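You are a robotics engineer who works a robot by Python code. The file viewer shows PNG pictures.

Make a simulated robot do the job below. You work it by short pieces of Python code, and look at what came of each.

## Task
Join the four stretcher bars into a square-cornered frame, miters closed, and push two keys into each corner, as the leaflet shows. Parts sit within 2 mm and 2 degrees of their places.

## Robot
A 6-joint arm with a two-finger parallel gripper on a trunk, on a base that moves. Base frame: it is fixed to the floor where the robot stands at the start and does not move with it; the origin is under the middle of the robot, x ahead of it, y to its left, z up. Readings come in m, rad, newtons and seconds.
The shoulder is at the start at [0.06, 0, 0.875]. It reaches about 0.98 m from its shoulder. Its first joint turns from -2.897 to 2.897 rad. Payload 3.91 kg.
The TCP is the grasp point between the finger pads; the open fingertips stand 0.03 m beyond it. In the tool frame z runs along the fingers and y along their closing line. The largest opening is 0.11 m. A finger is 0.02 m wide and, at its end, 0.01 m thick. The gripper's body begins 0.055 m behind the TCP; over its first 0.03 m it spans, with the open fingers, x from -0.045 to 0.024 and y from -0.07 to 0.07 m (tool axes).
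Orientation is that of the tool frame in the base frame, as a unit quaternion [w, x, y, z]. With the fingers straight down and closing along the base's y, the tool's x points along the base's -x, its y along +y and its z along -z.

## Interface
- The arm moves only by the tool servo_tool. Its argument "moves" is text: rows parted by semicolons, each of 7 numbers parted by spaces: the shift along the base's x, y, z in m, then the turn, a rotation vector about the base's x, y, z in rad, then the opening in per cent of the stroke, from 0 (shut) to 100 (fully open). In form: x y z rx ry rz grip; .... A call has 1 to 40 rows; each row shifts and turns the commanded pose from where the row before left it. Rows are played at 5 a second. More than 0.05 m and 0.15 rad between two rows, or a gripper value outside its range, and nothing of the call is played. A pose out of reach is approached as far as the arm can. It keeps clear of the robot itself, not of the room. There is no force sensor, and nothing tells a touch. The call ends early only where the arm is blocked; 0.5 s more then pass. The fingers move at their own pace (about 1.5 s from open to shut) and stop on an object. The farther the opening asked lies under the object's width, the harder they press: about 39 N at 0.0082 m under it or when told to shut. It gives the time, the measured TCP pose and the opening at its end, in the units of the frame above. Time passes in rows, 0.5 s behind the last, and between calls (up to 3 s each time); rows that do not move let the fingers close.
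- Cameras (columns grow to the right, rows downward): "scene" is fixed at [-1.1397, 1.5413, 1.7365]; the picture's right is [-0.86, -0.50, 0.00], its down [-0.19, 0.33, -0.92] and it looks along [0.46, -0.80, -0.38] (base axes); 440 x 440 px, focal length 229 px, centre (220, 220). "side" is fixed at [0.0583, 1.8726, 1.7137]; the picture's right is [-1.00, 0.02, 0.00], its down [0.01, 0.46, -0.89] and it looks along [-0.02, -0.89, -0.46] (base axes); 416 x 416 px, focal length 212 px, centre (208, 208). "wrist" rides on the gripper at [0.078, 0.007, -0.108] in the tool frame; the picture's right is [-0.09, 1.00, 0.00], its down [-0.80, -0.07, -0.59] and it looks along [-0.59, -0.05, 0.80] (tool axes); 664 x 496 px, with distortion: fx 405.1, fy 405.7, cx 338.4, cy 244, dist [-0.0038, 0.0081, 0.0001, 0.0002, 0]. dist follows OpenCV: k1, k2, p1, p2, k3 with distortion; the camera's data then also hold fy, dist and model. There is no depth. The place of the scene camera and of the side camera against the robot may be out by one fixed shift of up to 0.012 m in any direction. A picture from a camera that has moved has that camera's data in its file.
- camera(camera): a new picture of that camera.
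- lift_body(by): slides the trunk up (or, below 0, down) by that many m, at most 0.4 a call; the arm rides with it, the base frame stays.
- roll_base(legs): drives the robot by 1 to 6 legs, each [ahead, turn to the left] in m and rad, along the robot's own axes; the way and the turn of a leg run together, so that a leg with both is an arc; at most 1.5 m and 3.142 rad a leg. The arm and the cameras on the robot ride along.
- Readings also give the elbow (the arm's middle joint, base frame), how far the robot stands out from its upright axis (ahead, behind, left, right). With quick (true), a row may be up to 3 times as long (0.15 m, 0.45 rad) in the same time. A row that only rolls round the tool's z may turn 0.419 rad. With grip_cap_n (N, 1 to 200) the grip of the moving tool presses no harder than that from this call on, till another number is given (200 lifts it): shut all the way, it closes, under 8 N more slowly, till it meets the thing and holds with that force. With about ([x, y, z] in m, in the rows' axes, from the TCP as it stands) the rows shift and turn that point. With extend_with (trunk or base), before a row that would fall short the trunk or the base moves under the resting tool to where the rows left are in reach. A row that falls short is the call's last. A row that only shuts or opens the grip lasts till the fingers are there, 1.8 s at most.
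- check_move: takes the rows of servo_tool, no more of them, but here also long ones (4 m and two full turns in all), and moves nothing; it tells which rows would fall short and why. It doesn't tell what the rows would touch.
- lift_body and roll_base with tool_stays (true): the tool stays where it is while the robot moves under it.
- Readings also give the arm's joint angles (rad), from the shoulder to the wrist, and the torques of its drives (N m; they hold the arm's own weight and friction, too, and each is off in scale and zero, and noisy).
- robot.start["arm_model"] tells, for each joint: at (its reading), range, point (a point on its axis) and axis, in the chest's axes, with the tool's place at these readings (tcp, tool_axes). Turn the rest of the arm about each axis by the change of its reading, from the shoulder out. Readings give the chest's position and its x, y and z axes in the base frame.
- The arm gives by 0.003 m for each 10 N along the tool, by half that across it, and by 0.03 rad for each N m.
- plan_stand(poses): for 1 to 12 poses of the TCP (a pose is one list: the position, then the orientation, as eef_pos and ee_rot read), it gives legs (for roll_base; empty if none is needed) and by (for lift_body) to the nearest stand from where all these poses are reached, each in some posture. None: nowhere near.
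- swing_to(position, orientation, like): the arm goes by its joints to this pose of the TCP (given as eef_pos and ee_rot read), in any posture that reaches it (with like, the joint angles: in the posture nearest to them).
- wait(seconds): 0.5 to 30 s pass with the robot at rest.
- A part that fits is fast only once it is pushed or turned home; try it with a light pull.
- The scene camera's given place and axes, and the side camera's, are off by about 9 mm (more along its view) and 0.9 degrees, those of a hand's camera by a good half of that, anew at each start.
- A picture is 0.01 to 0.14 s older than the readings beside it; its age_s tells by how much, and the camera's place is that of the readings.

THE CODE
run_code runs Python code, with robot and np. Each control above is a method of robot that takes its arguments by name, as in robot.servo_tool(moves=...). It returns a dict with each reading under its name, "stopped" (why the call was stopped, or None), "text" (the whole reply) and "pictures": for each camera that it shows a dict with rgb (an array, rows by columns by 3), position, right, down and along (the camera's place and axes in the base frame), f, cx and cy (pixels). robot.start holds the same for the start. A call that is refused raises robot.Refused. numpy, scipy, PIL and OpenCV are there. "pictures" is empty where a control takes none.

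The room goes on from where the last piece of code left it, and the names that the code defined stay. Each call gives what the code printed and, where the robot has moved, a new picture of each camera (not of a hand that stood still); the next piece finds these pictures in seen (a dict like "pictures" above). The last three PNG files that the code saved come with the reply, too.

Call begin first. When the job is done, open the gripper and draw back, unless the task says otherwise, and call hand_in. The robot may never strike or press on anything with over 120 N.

Request:
begin()

```text
The code runs in /workdir/runs/start0.
clock: 0.0
eef_pos: [0.4292, 0.0041, 1.135]
ee_rot: [-0.001, 0.0, 1.0, -0.001]
opening: 0.1102
joint angles: [-0.01, -0.087, 0.0, 1.588, 0.0, 1.641, 0.01]
joint torques: [-0.48, -5.69, -0.4, -9.6, -0.06, -0.07, 0.01]
elbow: [0.0629, 0.0012, 1.2778]
trunk travel left (down, up): [-0.3, 0.31]
robot x, y, heading: [-0.002, -0.0004, 0.002]
stands out: [0.474, 0.26, 0.263, 0.263]
chest position: [0.0003, 0.0003, 0.8737]
chest axes: [[1.0, 0.0, 0.0], [0.0, 1.0, 0.0], [0.0, 0.0, 1.0]]
at 0 s; pictures: scene, wrist, side
```

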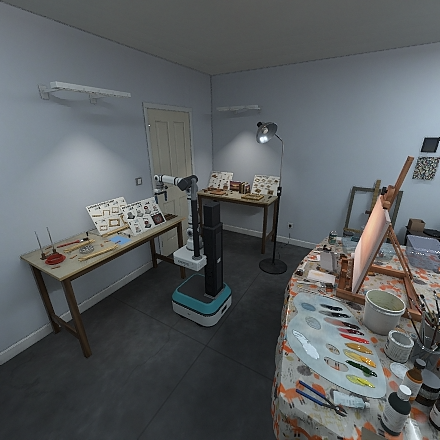

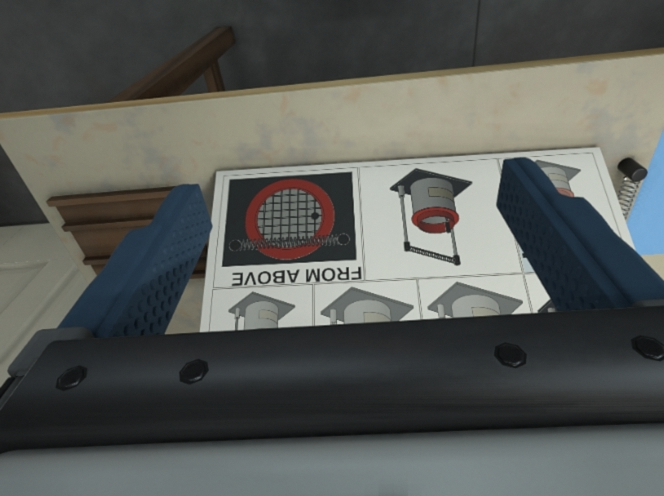

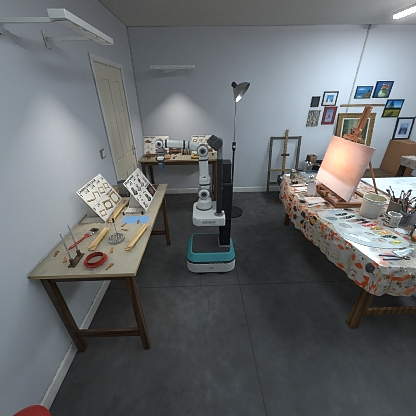

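```python
from PIL import Image
import cv2
s=robot.start
print(s.keys())
print(s['arm_model'])
for k,p in s['pictures'].items():
    print(k,{a:b for a,b in p.items() if a!='rgb'})
def up(rgb,box,name,scale):
    im=Image.fromarray(rgb).crop(box); im=im.resize((int(im.width*scale),int(im.height*scale)),Image.LANCZOS); im.save(name)
up(s['pictures']['scene']['rgb'],(10,160,300,320),'a.png',5)
up(s['pictures']['side']['rgb'],(20,120,240,300),'b.png',6)
```

```text
dict_keys(['stopped', 'text', 'clock', 'eef_pos', 'ee_rot', 'opening', 'joint angles', 'joint torques', 'elbow', 'trunk travel left (down, up)', 'robot x, y, heading', 'stands out', 'chest position', 'chest axes', 'pictures', 'arm_model'])
{'at': [-0.011, -0.08692, 0.0, 1.58808, -0.00017, 1.64061, 0.011], 'range': [[-2.86234, 2.86234], [-1.46608, 2.05949], [0.0, 0.0], [0.03491, 2.56563], [-2.86234, 2.86234], [-2.00713, 2.00713], [-3.00197, 3.00197]], 'point': [[0.06, 0.0, -0.1598], [0.06, 0.0, 0.0002], [0.0495, -0.0001, 0.1197], [0.0628, 0.0, 0.4019], [0.1783, 0.0013, 0.4479], [0.4293, 0.004, 0.4654], [0.4293, 0.004, 0.3954]], 'axis': [[0.0, 0.0, -1.0], [-0.0109, 0.9999, 0.0], [0.0, 0.0, 0.0], [-0.0109, 0.9999, 0.0], [0.9975, 0.0109, 0.0697], [-0.0109, 0.9999, -0.0001], [0.0, -0.0001, -1.0]], 'slides': [False, False, False, False, False, False, False], 'tcp': [0.4293, 0.004, 0.2604], 'tool_axes': [[-1.0, 0.0, 0.0], [0.0, 1.0, -0.0001], [0.0, -0.0001, -1.0]]}
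scene {'position': array([-1.1397,  1.5413,  1.7365]), 'right': array([-0.865 , -0.5017,  0.    ]), 'down': array([-0.1928,  0.3324, -0.9232]), 'along': array([ 0.4632, -0.7986, -0.3843]), 'f': 229.1, 'cx': 220.0, 'cy': 220.0, 'age_s': 0.09}
wrist {'position': array([0.3519, 0.0104, 1.2423]), 'right': array([8.840e-02, 9.961e-01, 2.000e-04]), 'down': array([ 0.8008, -0.0712,  0.5947]), 'along': array([ 0.5924, -0.0524, -0.804 ]), 'f': 405.1, 'cx': 338.4, 'cy': 244.0, 'fy': 405.7, 'dist': array([-0.0038,  0.0081,  0.0001,  0.0002,  0.    ]), 'model': 'radial', 'age_s': 0.018}
side {'position': array([0.0583, 1.8726, 1.7137]), 'right': array([-0.9998,  0.0194,  0.    ]), 'down': array([ 0.009 ,  0.4634, -0.8861]), 'along': array([-0.0172, -0.886 , -0.4634]), 'f': 212.4, 'cx': 208.0, 'cy': 208.0, 'age_s': 0.122}
at 0 s; pictures: a.png, b.png
```

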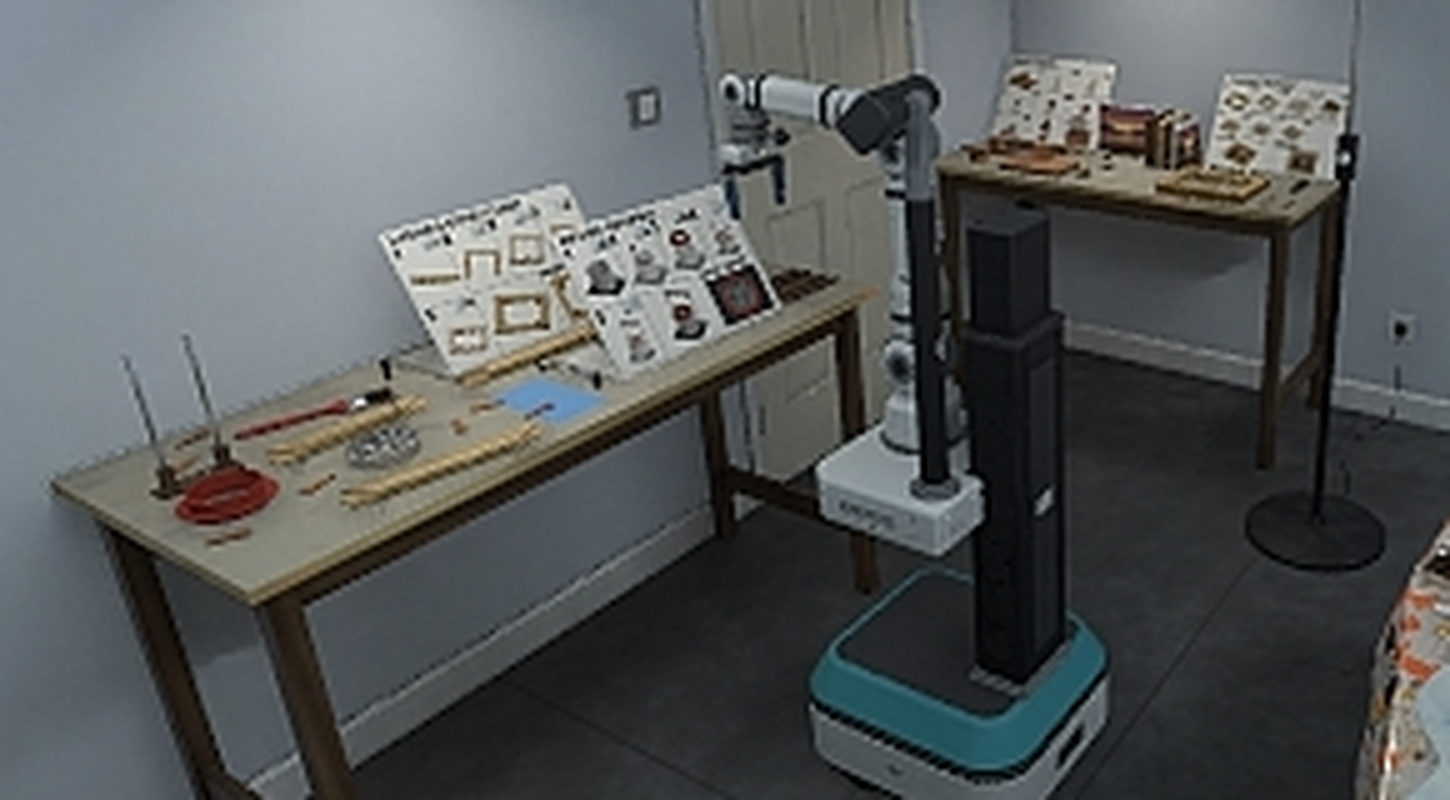

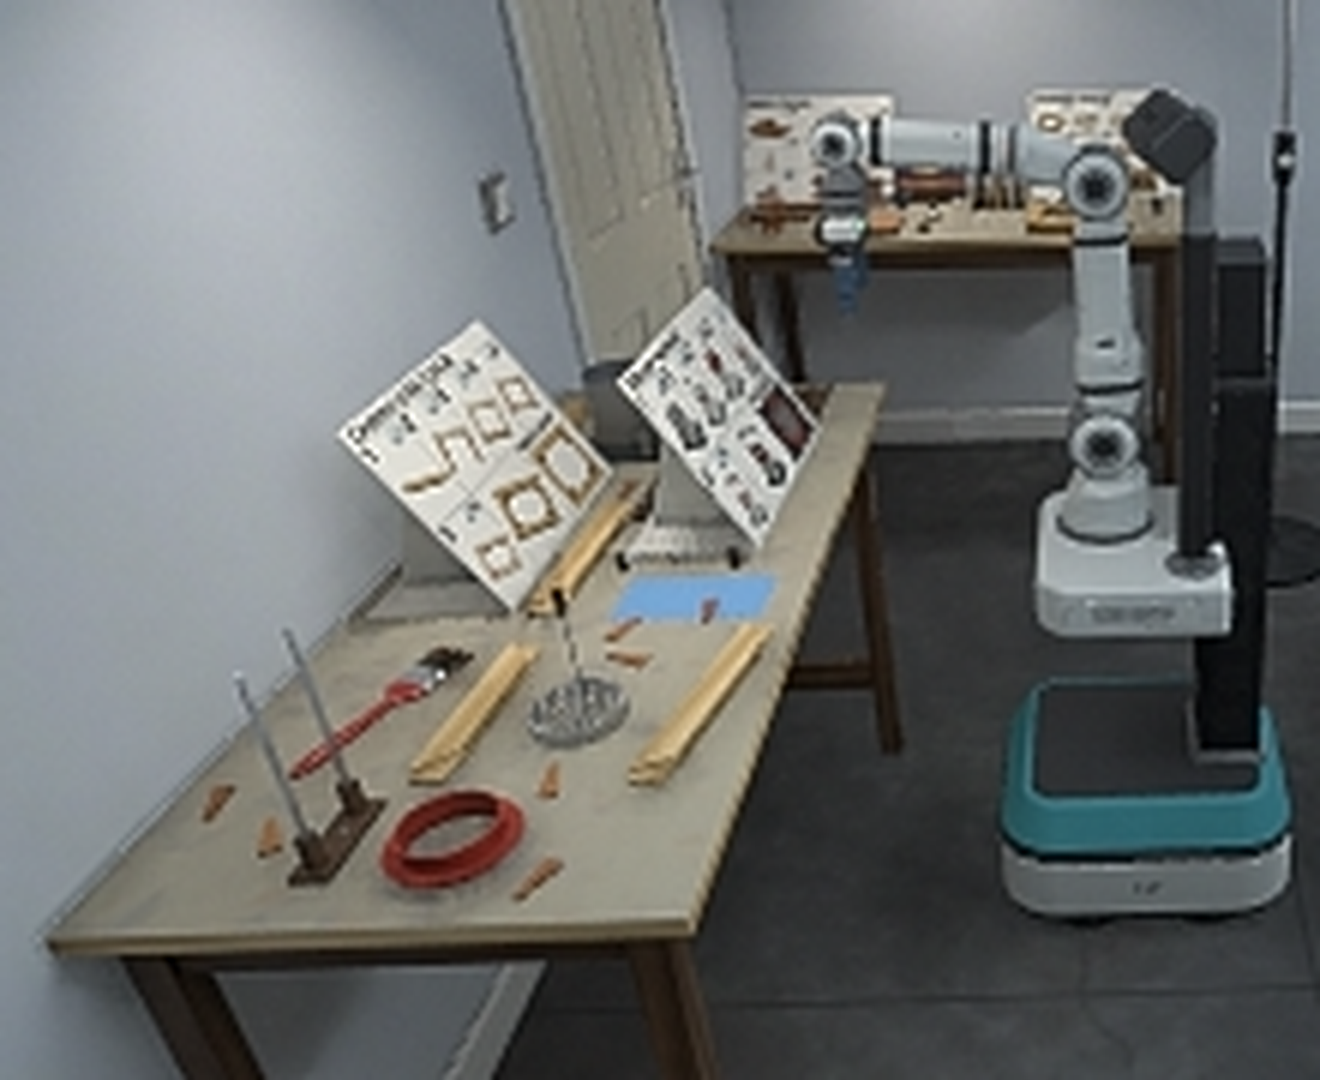

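```python
import time, pickle
from scipy.spatial.transform import Rotation as Rot
np.set_printoptions(precision=4,suppress=True,linewidth=150)
def ray(p,u,v):
    fy=p.get('fy',p['f'])
    x=(u-p['cx'])/p['f']; y=(v-p['cy'])/fy
    if 'dist' in p:
        K=np.array([[p['f'],0,p['cx']],[0,fy,p['cy']],[0,0,1]])
        x,y=cv2.undistortPoints(np.array([[[u,v]]],float),K,np.array(p['dist']))[0,0]
    d=p['along']+x*p['right']+y*p['down']
    return p['position'],d/np.linalg.norm(d)
def onz(p,u,v,z):
    o,d=ray(p,u,v); return o+d*(z-o[2])/d[2]
def tri(obs):
    A=np.zeros((3,3));b=np.zeros(3)
    for p,u,v in obs:
        o,d=ray(p,u,v);M=np.eye(3)-np.outer(d,d);A+=M;b+=M@o
    X=np.linalg.solve(A,b)
    res=[np.linalg.norm(np.cross(X-ray(p,u,v)[0],ray(p,u,v)[1])) for p,u,v in obs]
    return X,np.array(res)
def proj(p,X):
    X=np.atleast_2d(X)-p['position']
    z=X@p['along'];x=X@p['right']/z;y=X@p['down']/z
    if 'dist' in p:
        k1,k2,p1,p2,k3=p['dist'];r2=x*x+y*y;c=1+k1*r2+k2*r2*r2
        x,y=x*c+2*p1*x*y+p2*(r2+2*x*x),y*c+p1*(r2+2*y*y)+2*p2*x*y
    return np.stack([p['f']*x+p['cx'],p.get('fy',p['f'])*y+p['cy']],1)
sc=s['pictures']['scene'];sd=s['pictures']['side']
def T(a,b): return tri([(sc,10+a[0]/5,160+a[1]/5),(sd,20+b[0]/6,120+b[1]/6)])
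for n,a,b in [('FL',(250,597),(692,925)),('BL',(52,482),(48,940)),('FR',(878,288),(885,385)),('leaf1 TL',(378,232),(335,437)),('leaf1 TR',(565,183),(477,320)),('leaf1 BL',(450,375),(515,610)),('leaf2 TL',(548,232),(617,382)),('leaf2TR',(720,185),(707,288)),('leaf2 BL',(618,380),(757,545)),('rod1',(125,357),(240,675)),('rod2',(186,337),(288,632)),('ring',(227,493),(453,838))]:
    print(n,*T(a,b))
```

```text
FL [0.4596 0.9588 0.7775] [0.0243 0.0243]
BL [1.0913 0.9483 0.7596] [0.0244 0.0244]
FR [ 0.4745 -0.4346  0.771 ] [0.0484 0.0484]
leaf1 TL [1.0305 0.3766 1.0384] [0.0303 0.0303]
leaf1 TR [ 1.0296 -0.0483  1.039 ] [0.0429 0.0429]
leaf1 BL [0.8503 0.3986 0.7896] [0.0332 0.0332]
leaf2 TL [0.7206 0.231  1.0515] [0.0329 0.0329]
leaf2TR [ 0.7154 -0.2055  1.0407] [0.0427 0.0427]
leaf2 BL [0.558  0.2479 0.796 ] [0.0412 0.0412]
rod1 [0.8656 0.8747 1.014 ] [0.0278 0.0278]
rod2 [0.8692 0.7907 1.011 ] [0.0256 0.0256]
ring [0.7339 0.8494 0.7967] [0.0236 0.0236]
at 0 s; pictures: none, as the robot has not moved
```

```python
def q2R(q): return Rot.from_quat([q[1],q[2],q[3],q[0]]).as_matrix()
def R2q(R):
    q=Rot.from_matrix(R).as_quat(); return [float(q[3]),float(q[0]),float(q[1]),float(q[2])]
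R0=np.array([[-1,0,0],[0,1,0],[0,0,-1.]])
def Rz(d): return Rot.from_euler('z',d,degrees=True).as_matrix()
def Ry(d): return Rot.from_euler('y',d,degrees=True).as_matrix()
def Rx(d): return Rot.from_euler('x',d,degrees=True).as_matrix()
S={'r':s,'grip':100.}
def upd(r):
    if 'eef_pos' in r: S['r']=r
    if r.get('stopped'): print('STOPPED:',r['stopped'])
    return r
def cur(): return np.array(S['r']['eef_pos']),q2R(S['r']['ee_rot'])
def mkrows(p0,Ra,p1,Rb,g,step=0.04,rstep=0.12):
    dp=np.array(p1)-p0; rv=Rot.from_matrix(Rb@Ra.T).as_rotvec()
    n=max(1,int(np.ceil(max(np.linalg.norm(dp)/step,np.linalg.norm(rv)/rstep))))
    return [list(dp/n)+list(rv/n)+[g]]*n
def fmt(rows): return '; '.join(' '.join('%.6f'%v for v in r) for r in rows)
def play(rows,**kw):
    for i in range(0,len(rows),40):
        r=upd(robot.servo_tool(moves=fmt(rows[i:i+40]),**kw))
        if r.get('stopped'): break
    S['grip']=rows[-1][6]
    return r
def goto(p,R=None,g=None,step=0.04,rstep=0.12,**kw):
    p0,Ra=cur()
    if R is None: R=Ra
    if g is None: g=S['grip']
    return play(mkrows(p0,Ra,p,R,g,step,rstep),**kw)
def st():
    r=S['r'];p,R=cur()
    print('t',r['clock'],'p',p,'rot(deg vs R0)',Rot.from_matrix(R@R0.T).as_euler('xyz',degrees=True).round(2),'open',r['opening'],'q',np.round(r['joint angles'],2),'base',r['robot x, y, heading'],'chest',np.round(r['chest position'],3))
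PICS={}
def snap(name):
    r=robot.camera(camera='wrist')
    p=r['pictures']['wrist']; 
    if 'eef_pos' in r: S['r']=r
    p['tcp'],p['R']=cur(); p['open']=S['r']['opening']
    PICS[name]=p; return p
def show(p,name='a.png',box=None,scale=2,flip=True):
    im=Image.fromarray(p['rgb'])
    if box: im=im.crop(box)
    im=im.resize((int(im.width*scale),int(im.height*scale)),Image.BICUBIC)
    if flip: im=im.rotate(180)
    im.save(name)
r=goto([0.43,0.004,1.25],R0)
r=goto([0.72,0.2,1.22],Ry(-15)@R0)
st(); print(r['text'])
p=snap('l1'); show(p)
```

```text
t 2.8 p [0.6125 0.1293 1.229 ] rot(deg vs R0) [ 0.13 -9.98 -0.13] open 0.1102 q [-0.24  0.59  0.    0.36 -0.04  2.02  0.22] base [-0.0021, -0.0004, 0.002] chest [0.    0.    0.874]
clock: 2.8
eef_pos: [0.6125, 0.1293, 1.229]
ee_rot: [0.087, 0.001, 0.996, 0.001]
opening: 0.1102
joint angles: [-0.244, 0.59, 0.0, 0.363, -0.045, 2.019, 0.225]
joint torques: [-0.15, -14.16, -0.29, -7.05, 0.01, -0.35, 0.03]
elbow: [0.3046, 0.0592, 1.1843]
out of reach, approached as far as the arm can: row 6 (row 6: joint 5 at its end (1 is at the shoulder); short by 0.011 m and 0.0 rad)
joints allow a turn about the tool's z of: [2.793, -3.142]
trunk travel left (down, up): [-0.3, 0.31]
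robot x, y, heading: [-0.0021, -0.0004, 0.002]
stands out: [0.647, 0.26, 0.263, 0.263]
chest position: [0.0004, 0.0004, 0.8738]
chest axes: [[1.0, 0.0, -0.0002], [0.0, 1.0, -0.0001], [0.0002, 0.0001, 1.0]]
at 3 s; pictures: scene, wrist, side, a.png
```

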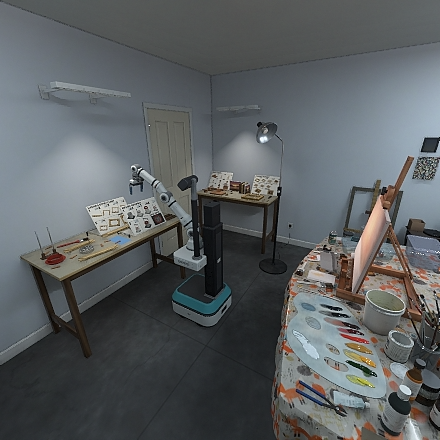

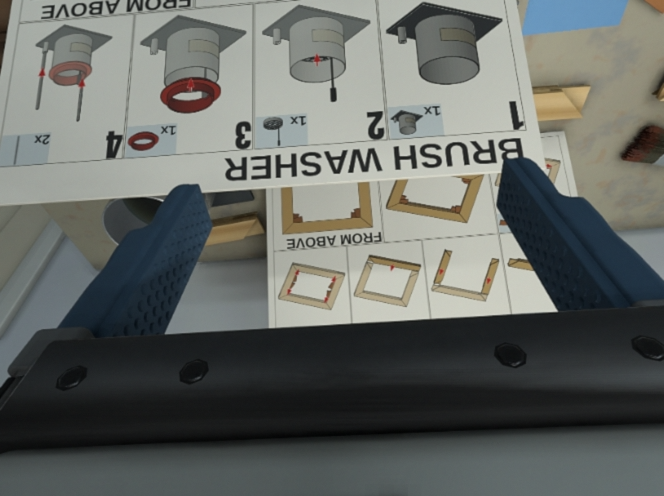

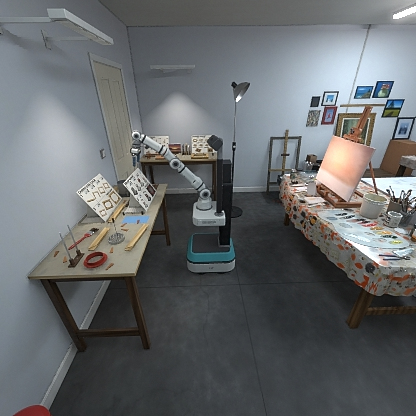

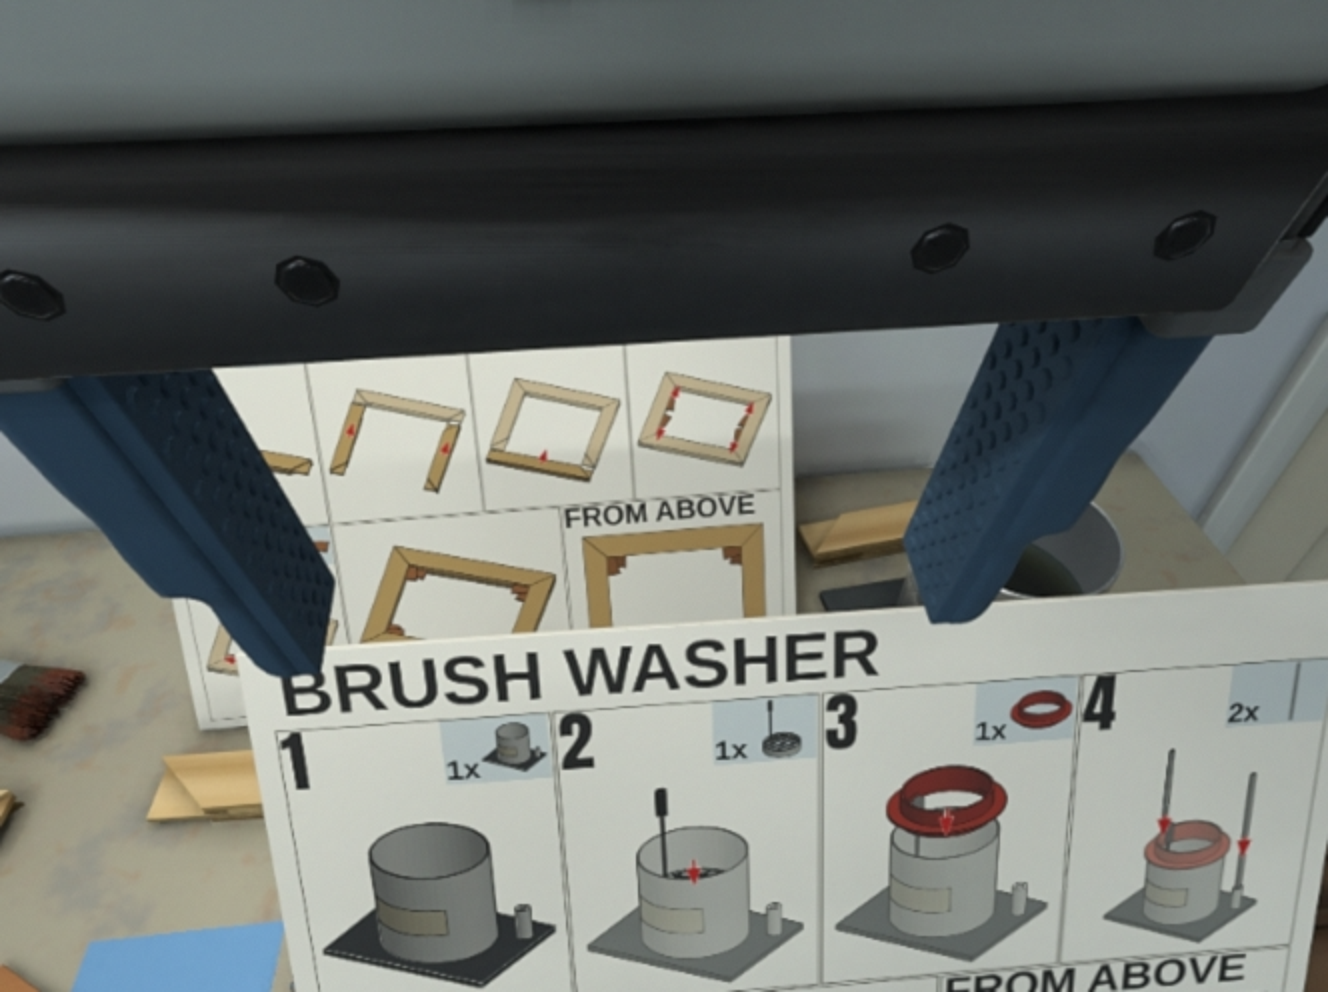

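```python
r=upd(robot.lift_body(by=0.28)); st()
r=goto([0.80,0.17,1.22],Ry(-12)@R0); st()
p=snap('l2'); show(p)
```

```text
t 6.6 p [0.614  0.1286 1.5083] rot(deg vs R0) [ 0.12 -9.98 -0.01] open 0.1102 q [-0.24  0.58  0.    0.38 -0.04  2.01  0.22] base [-0.002, -0.0004, 0.002] chest [0.    0.001 1.156]
t 8.9 p [0.8012 0.1704 1.2209] rot(deg vs R0) [  0.24 -11.82  -0.14] open 0.1102 q [-0.24  1.    0.    0.45 -0.04  1.49  0.24] base [-0.002, -0.0004, 0.002] chest [-0.     0.001  1.156]
at 9 s; pictures: scene, wrist, side, a.png
```

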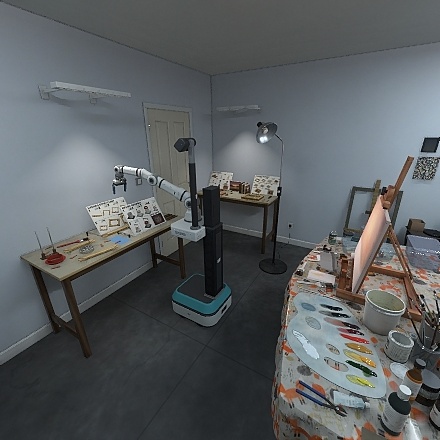

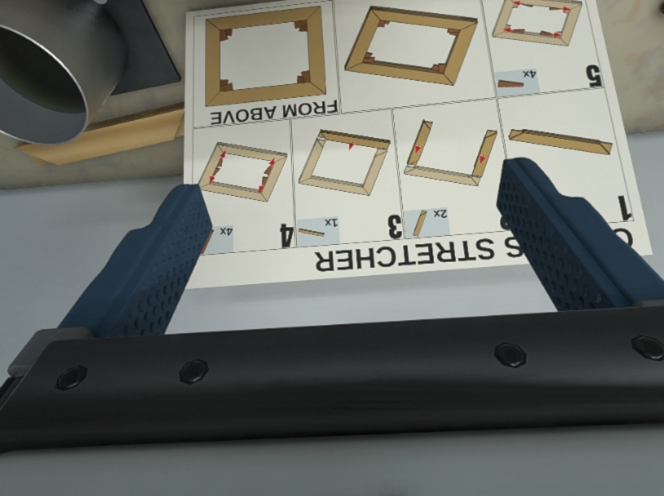

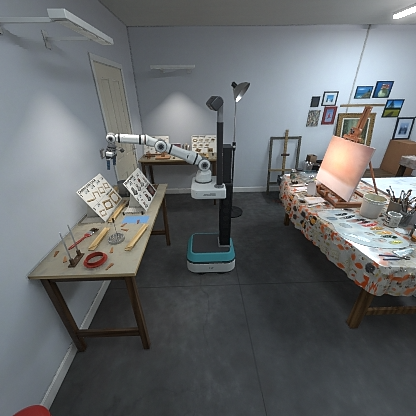

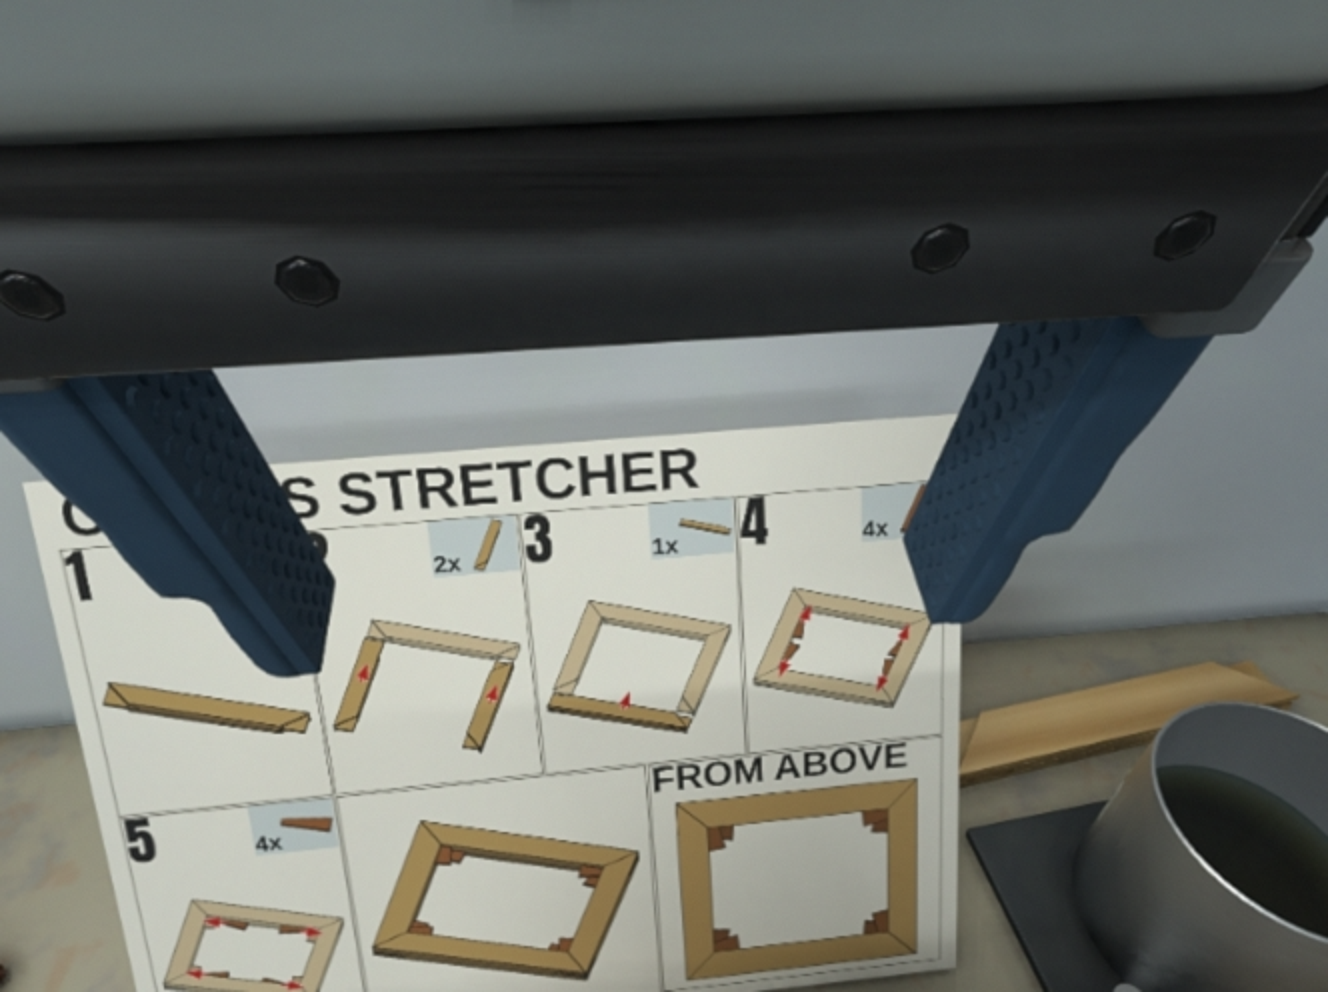

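```python
r=goto([0.87,0.07,1.12],Ry(-10)@R0); st()
p=snap('l3'); show(p,'a.png',box=(0,0,664,340),scale=2.4)
r=goto([0.86,0.26,1.12],Ry(-10)@R0); st()
p=snap('l4'); show(p,'b.png',box=(0,0,664,340),scale=2.4)
```

```text
t 10.1 p [0.834  0.1188 1.167 ] rot(deg vs R0) [  0.   -11.36   0.  ] open 0.1102 q [-0.16  1.2   0.    0.18 -0.03  1.57  0.16] base [-0.002, -0.0004, 0.002] chest [ 0.001 -0.     1.152]
t 10.7 p [0.8345 0.1281 1.1648] rot(deg vs R0) [  0.   -11.36   0.  ] open 0.1102 q [-0.17  1.22  0.    0.15 -0.04  1.57  0.17] base [-0.002, -0.0004, 0.002] chest [-0.    -0.     1.155]
at 11 s; pictures: scene, wrist, side, a.png, b.png
```

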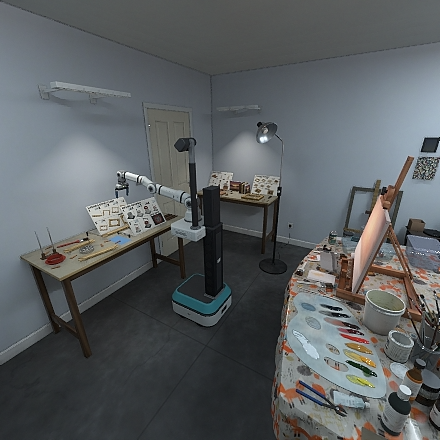

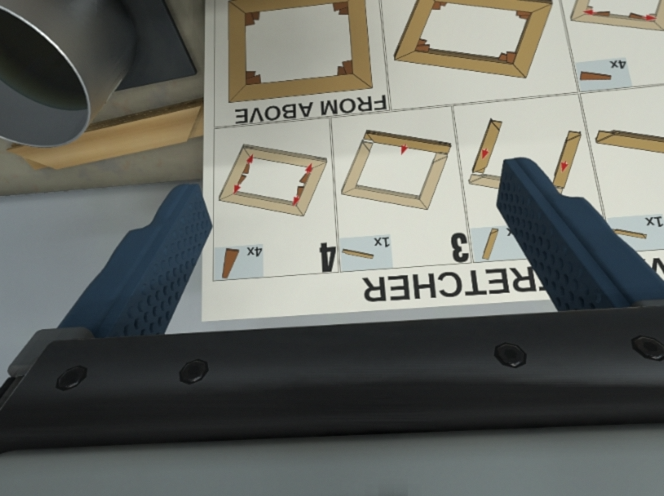

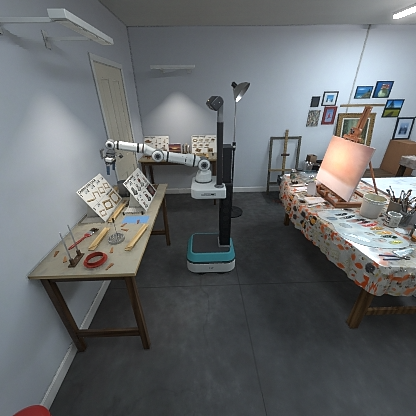

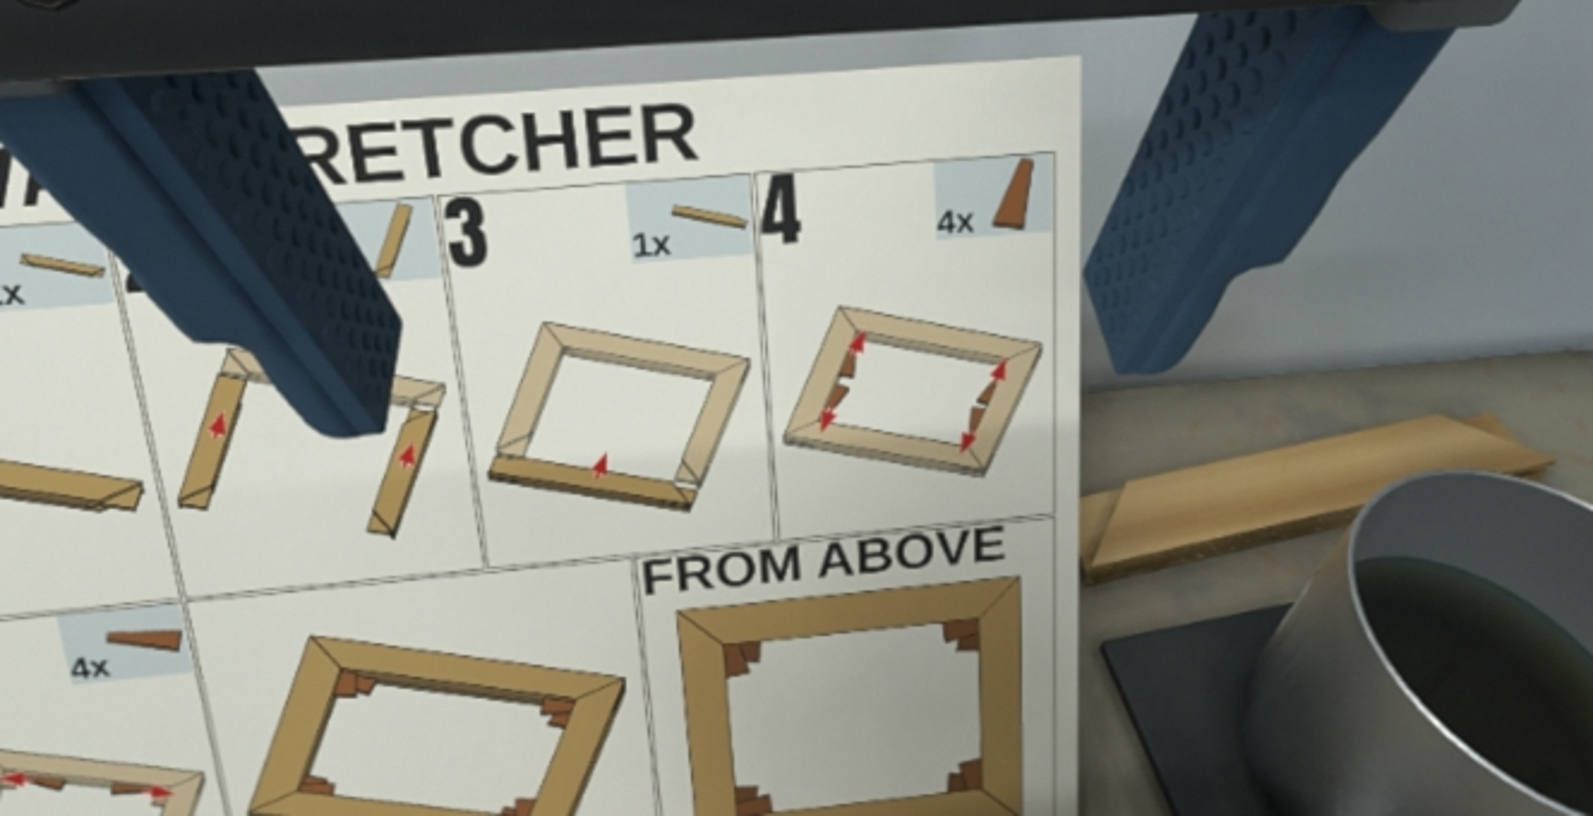

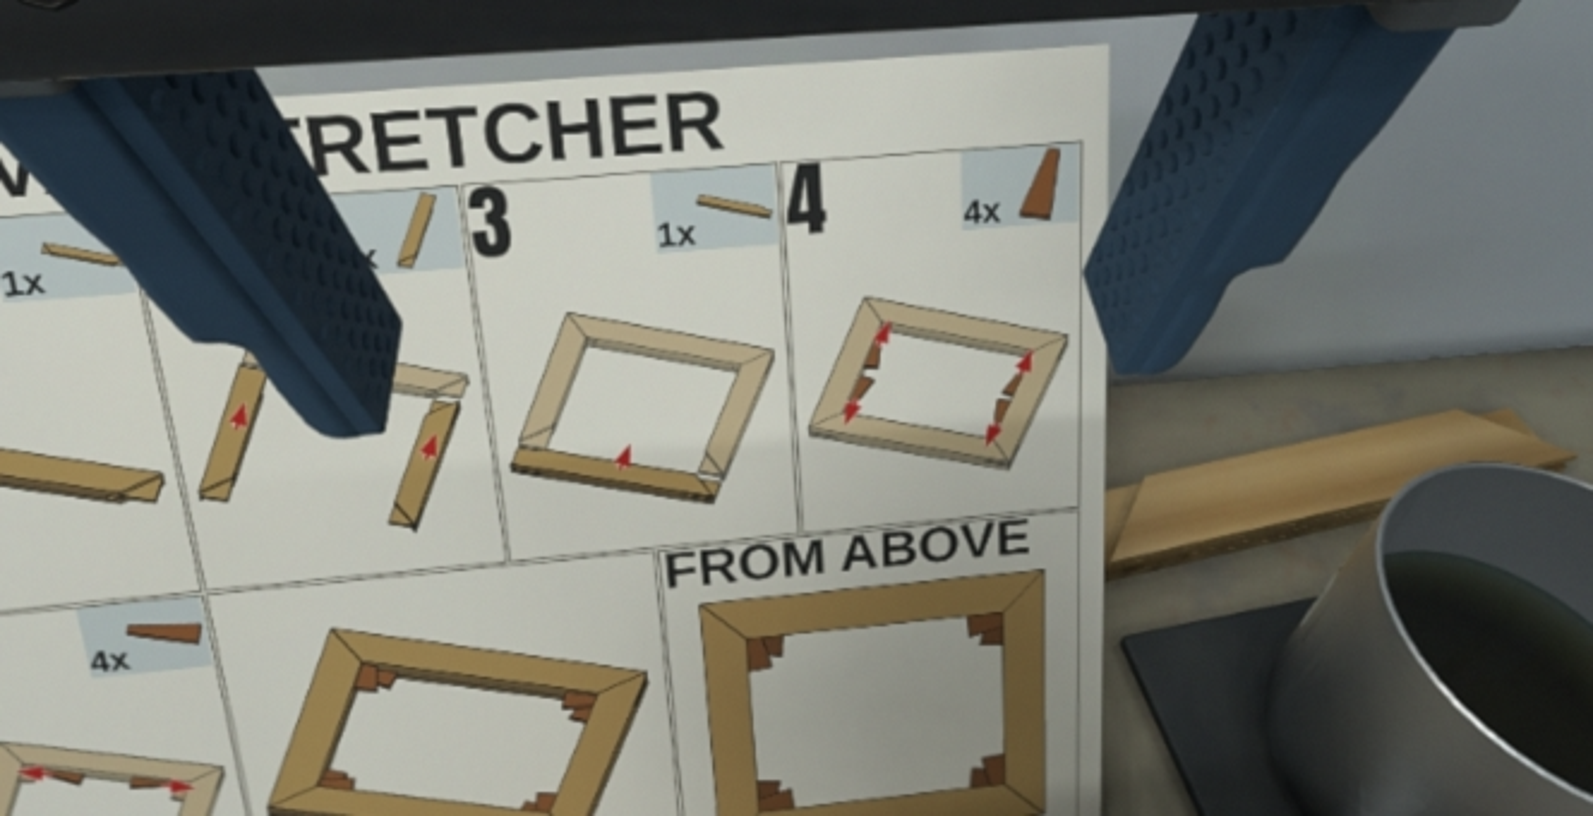

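```python
def upd(r):
    if 'eef_pos' in r: S['r']=r
    if r.get('stopped'): print('STOPPED:',r['stopped'])
    for l in r.get('text','').split('\n'):
        if 'out of reach' in l or 'block' in l or 'bump' in l: print('!!',l)
    return r
r=goto([0.65,0.1,1.25],Ry(-10)@R0)
r=upd(robot.roll_base(legs=[[0.15,0]])); st()
r=goto([0.87,0.08,1.10],Ry(0)@R0); st()
p=snap('l5'); show(p,'a.png',box=(0,0,664,340),scale=2.4)
r=goto([0.87,0.27,1.10],Ry(0)@R0); st()
p=snap('l6'); show(p,'b.png',box=(0,0,664,340),scale=2.4)
```

```text
t 14.9 p [0.8021 0.0975 1.2495] rot(deg vs R0) [  0.13 -10.1   -0.13] open 0.1102 q [-0.17  0.41  0.    1.41 -0.03  1.14  0.18] base [0.1538, 0.0003, 0.0] chest [ 0.153 -0.001  1.155]
t 16.3 p [0.8706 0.0801 1.1002] rot(deg vs R0) [ 0.11  0.11 -0.11] open 0.1102 q [-0.12  0.78  0.    1.19  0.    1.18  0.12] base [0.1537, 0.0003, 0.0] chest [0.152 0.    1.154]
t 18.0 p [0.869  0.2706 1.0984] rot(deg vs R0) [ 0.    0.   -0.11] open 0.1102 q [-0.39  0.93  0.    0.9   0.    1.31  0.39] base [0.1537, 0.0003, 0.0] chest [0.153 0.    1.154]
at 18 s; pictures: scene, wrist, side, a.png, b.png
```

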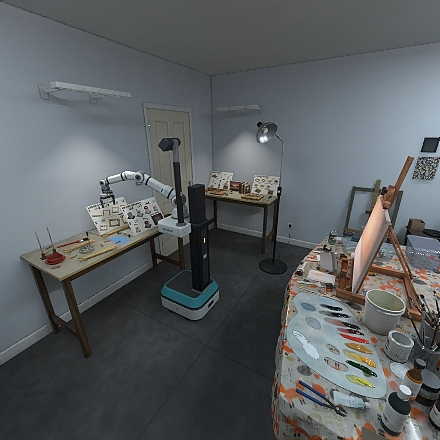

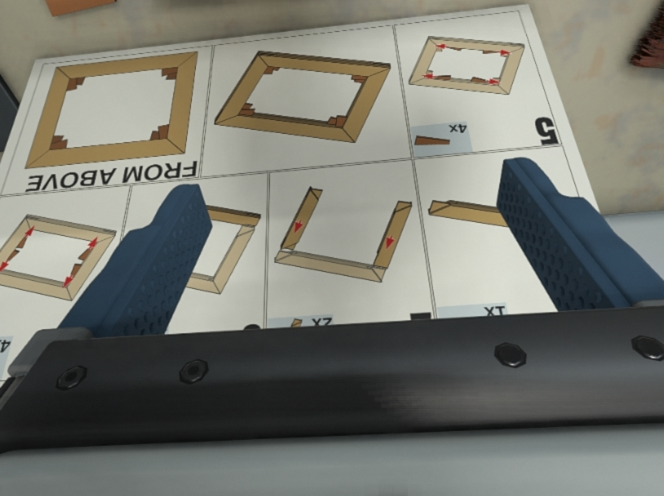

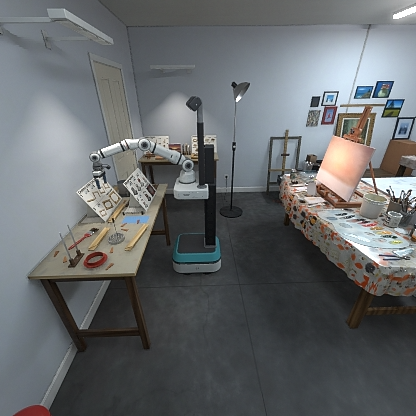

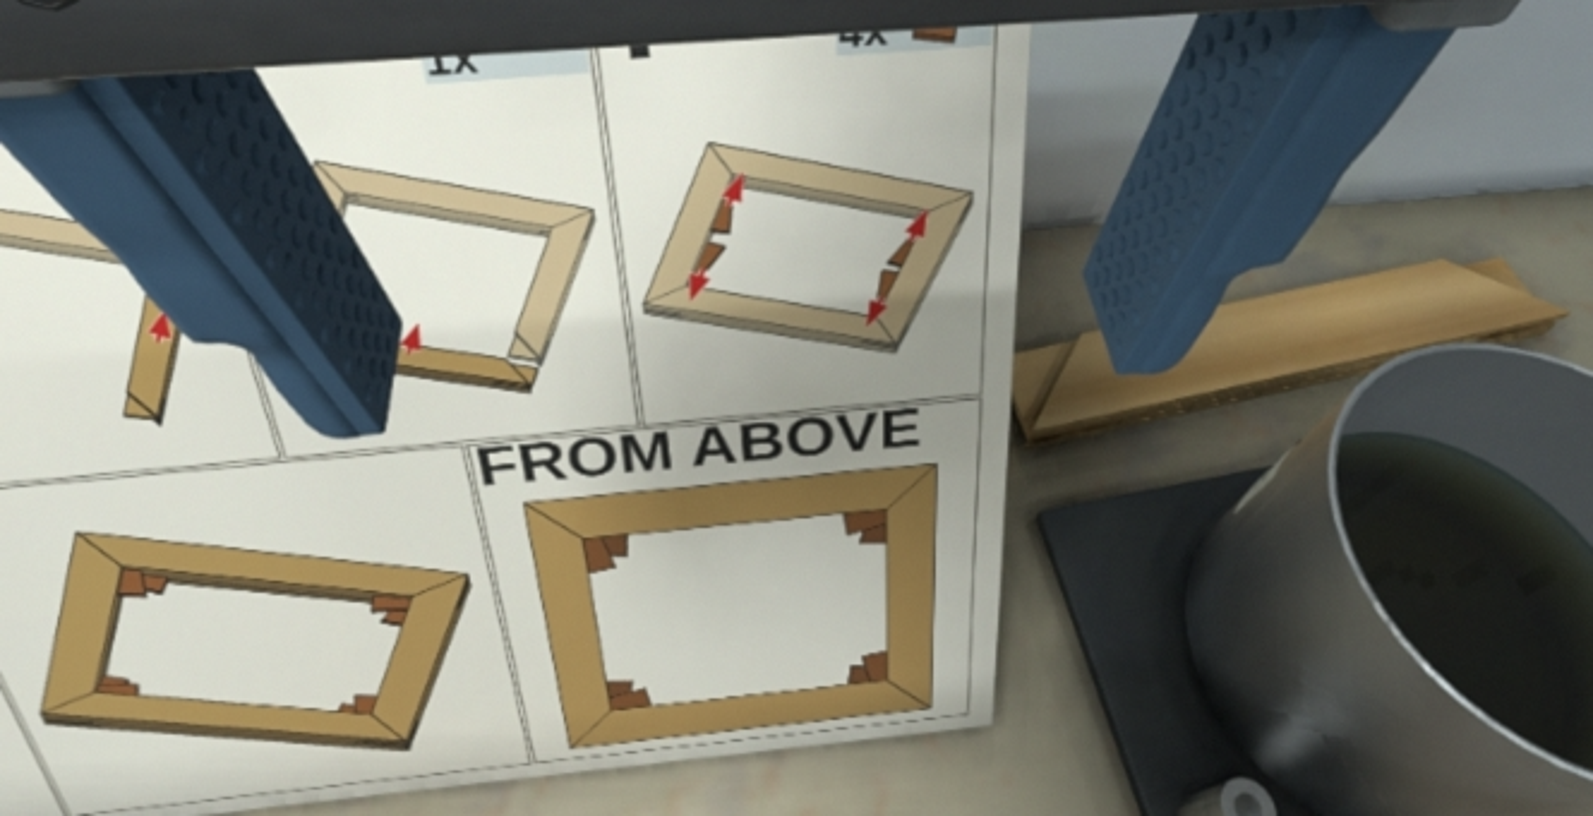

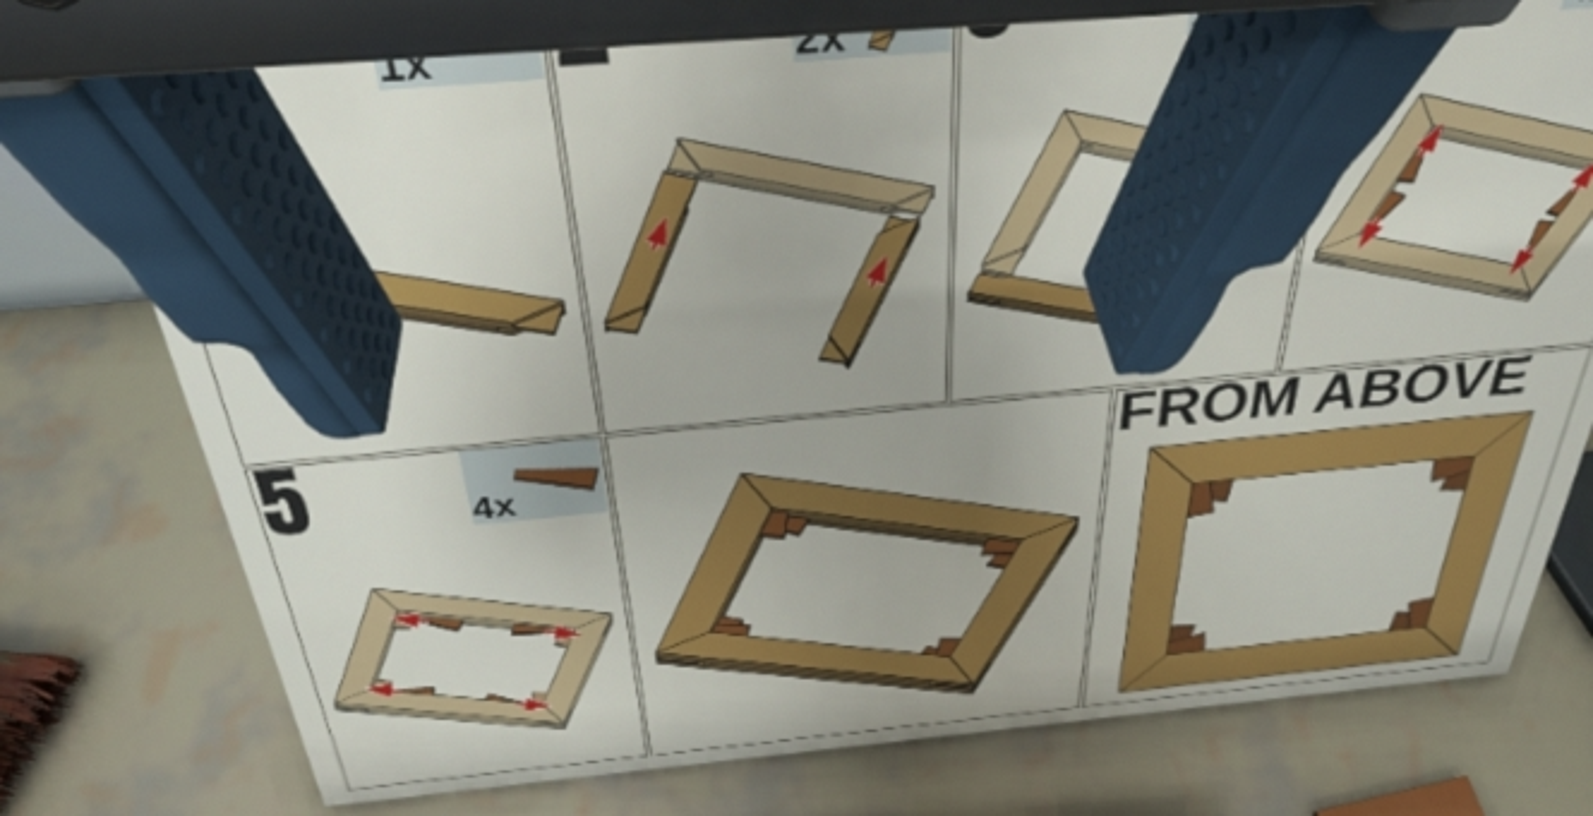

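```python
def campose(c,R):
    # TCP position so that camera is at c
    return np.array(c)-R@np.array([0.078,0.007,-0.108])
Rs=Ry(22)@R0
goto([0.8,0.27,1.2],R0)
for i,c in enumerate([(0.82,-0.28,1.32),(0.78,0.05,1.32),(0.76,0.36,1.32)]):
    goto(campose(c,Rs),Rs); st()
    p=snap('s%d'%i); show(p,'abc'[i]+'.png',box=(0,0,664,340),scale=2.2)
```

```text
!! out of reach, approached as far as the arm can: row 13 (row 13: joint 5 at its end (1 is at the shoulder); short by 0.02 m and 0.017 rad)
t 22.4 p [ 0.844  -0.2263  1.1899] rot(deg vs R0) [-0.02 19.45 -0.12] open 0.1102 q [ 0.31  1.09  0.    0.38 -0.11  2.   -0.34] base [0.1537, 0.0003, 0.0] chest [ 0.153 -0.     1.154]
t 24.3 p [0.815  0.042  1.1914] rot(deg vs R0) [ 0.   22.01  0.  ] open 0.1102 q [-0.06  0.78  0.    0.96  0.02  1.78  0.06] base [0.1537, 0.0003, 0.0] chest [ 0.153 -0.001  1.154]
!! out of reach, approached as far as the arm can: row 8 (row 8: joint 5 at its end (1 is at the shoulder); short by 0.016 m and 0.0 rad)
t 26.7 p [0.7914 0.3369 1.1886] rot(deg vs R0) [ 0.14 22.01  0.14] open 0.1102 q [-0.48  1.1   0.    0.37  0.19  2.01  0.52] base [0.1537, 0.0003, 0.0] chest [ 0.153 -0.     1.154]
at 27 s; pictures: scene, wrist, side, a.png, b.png, c.png
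```

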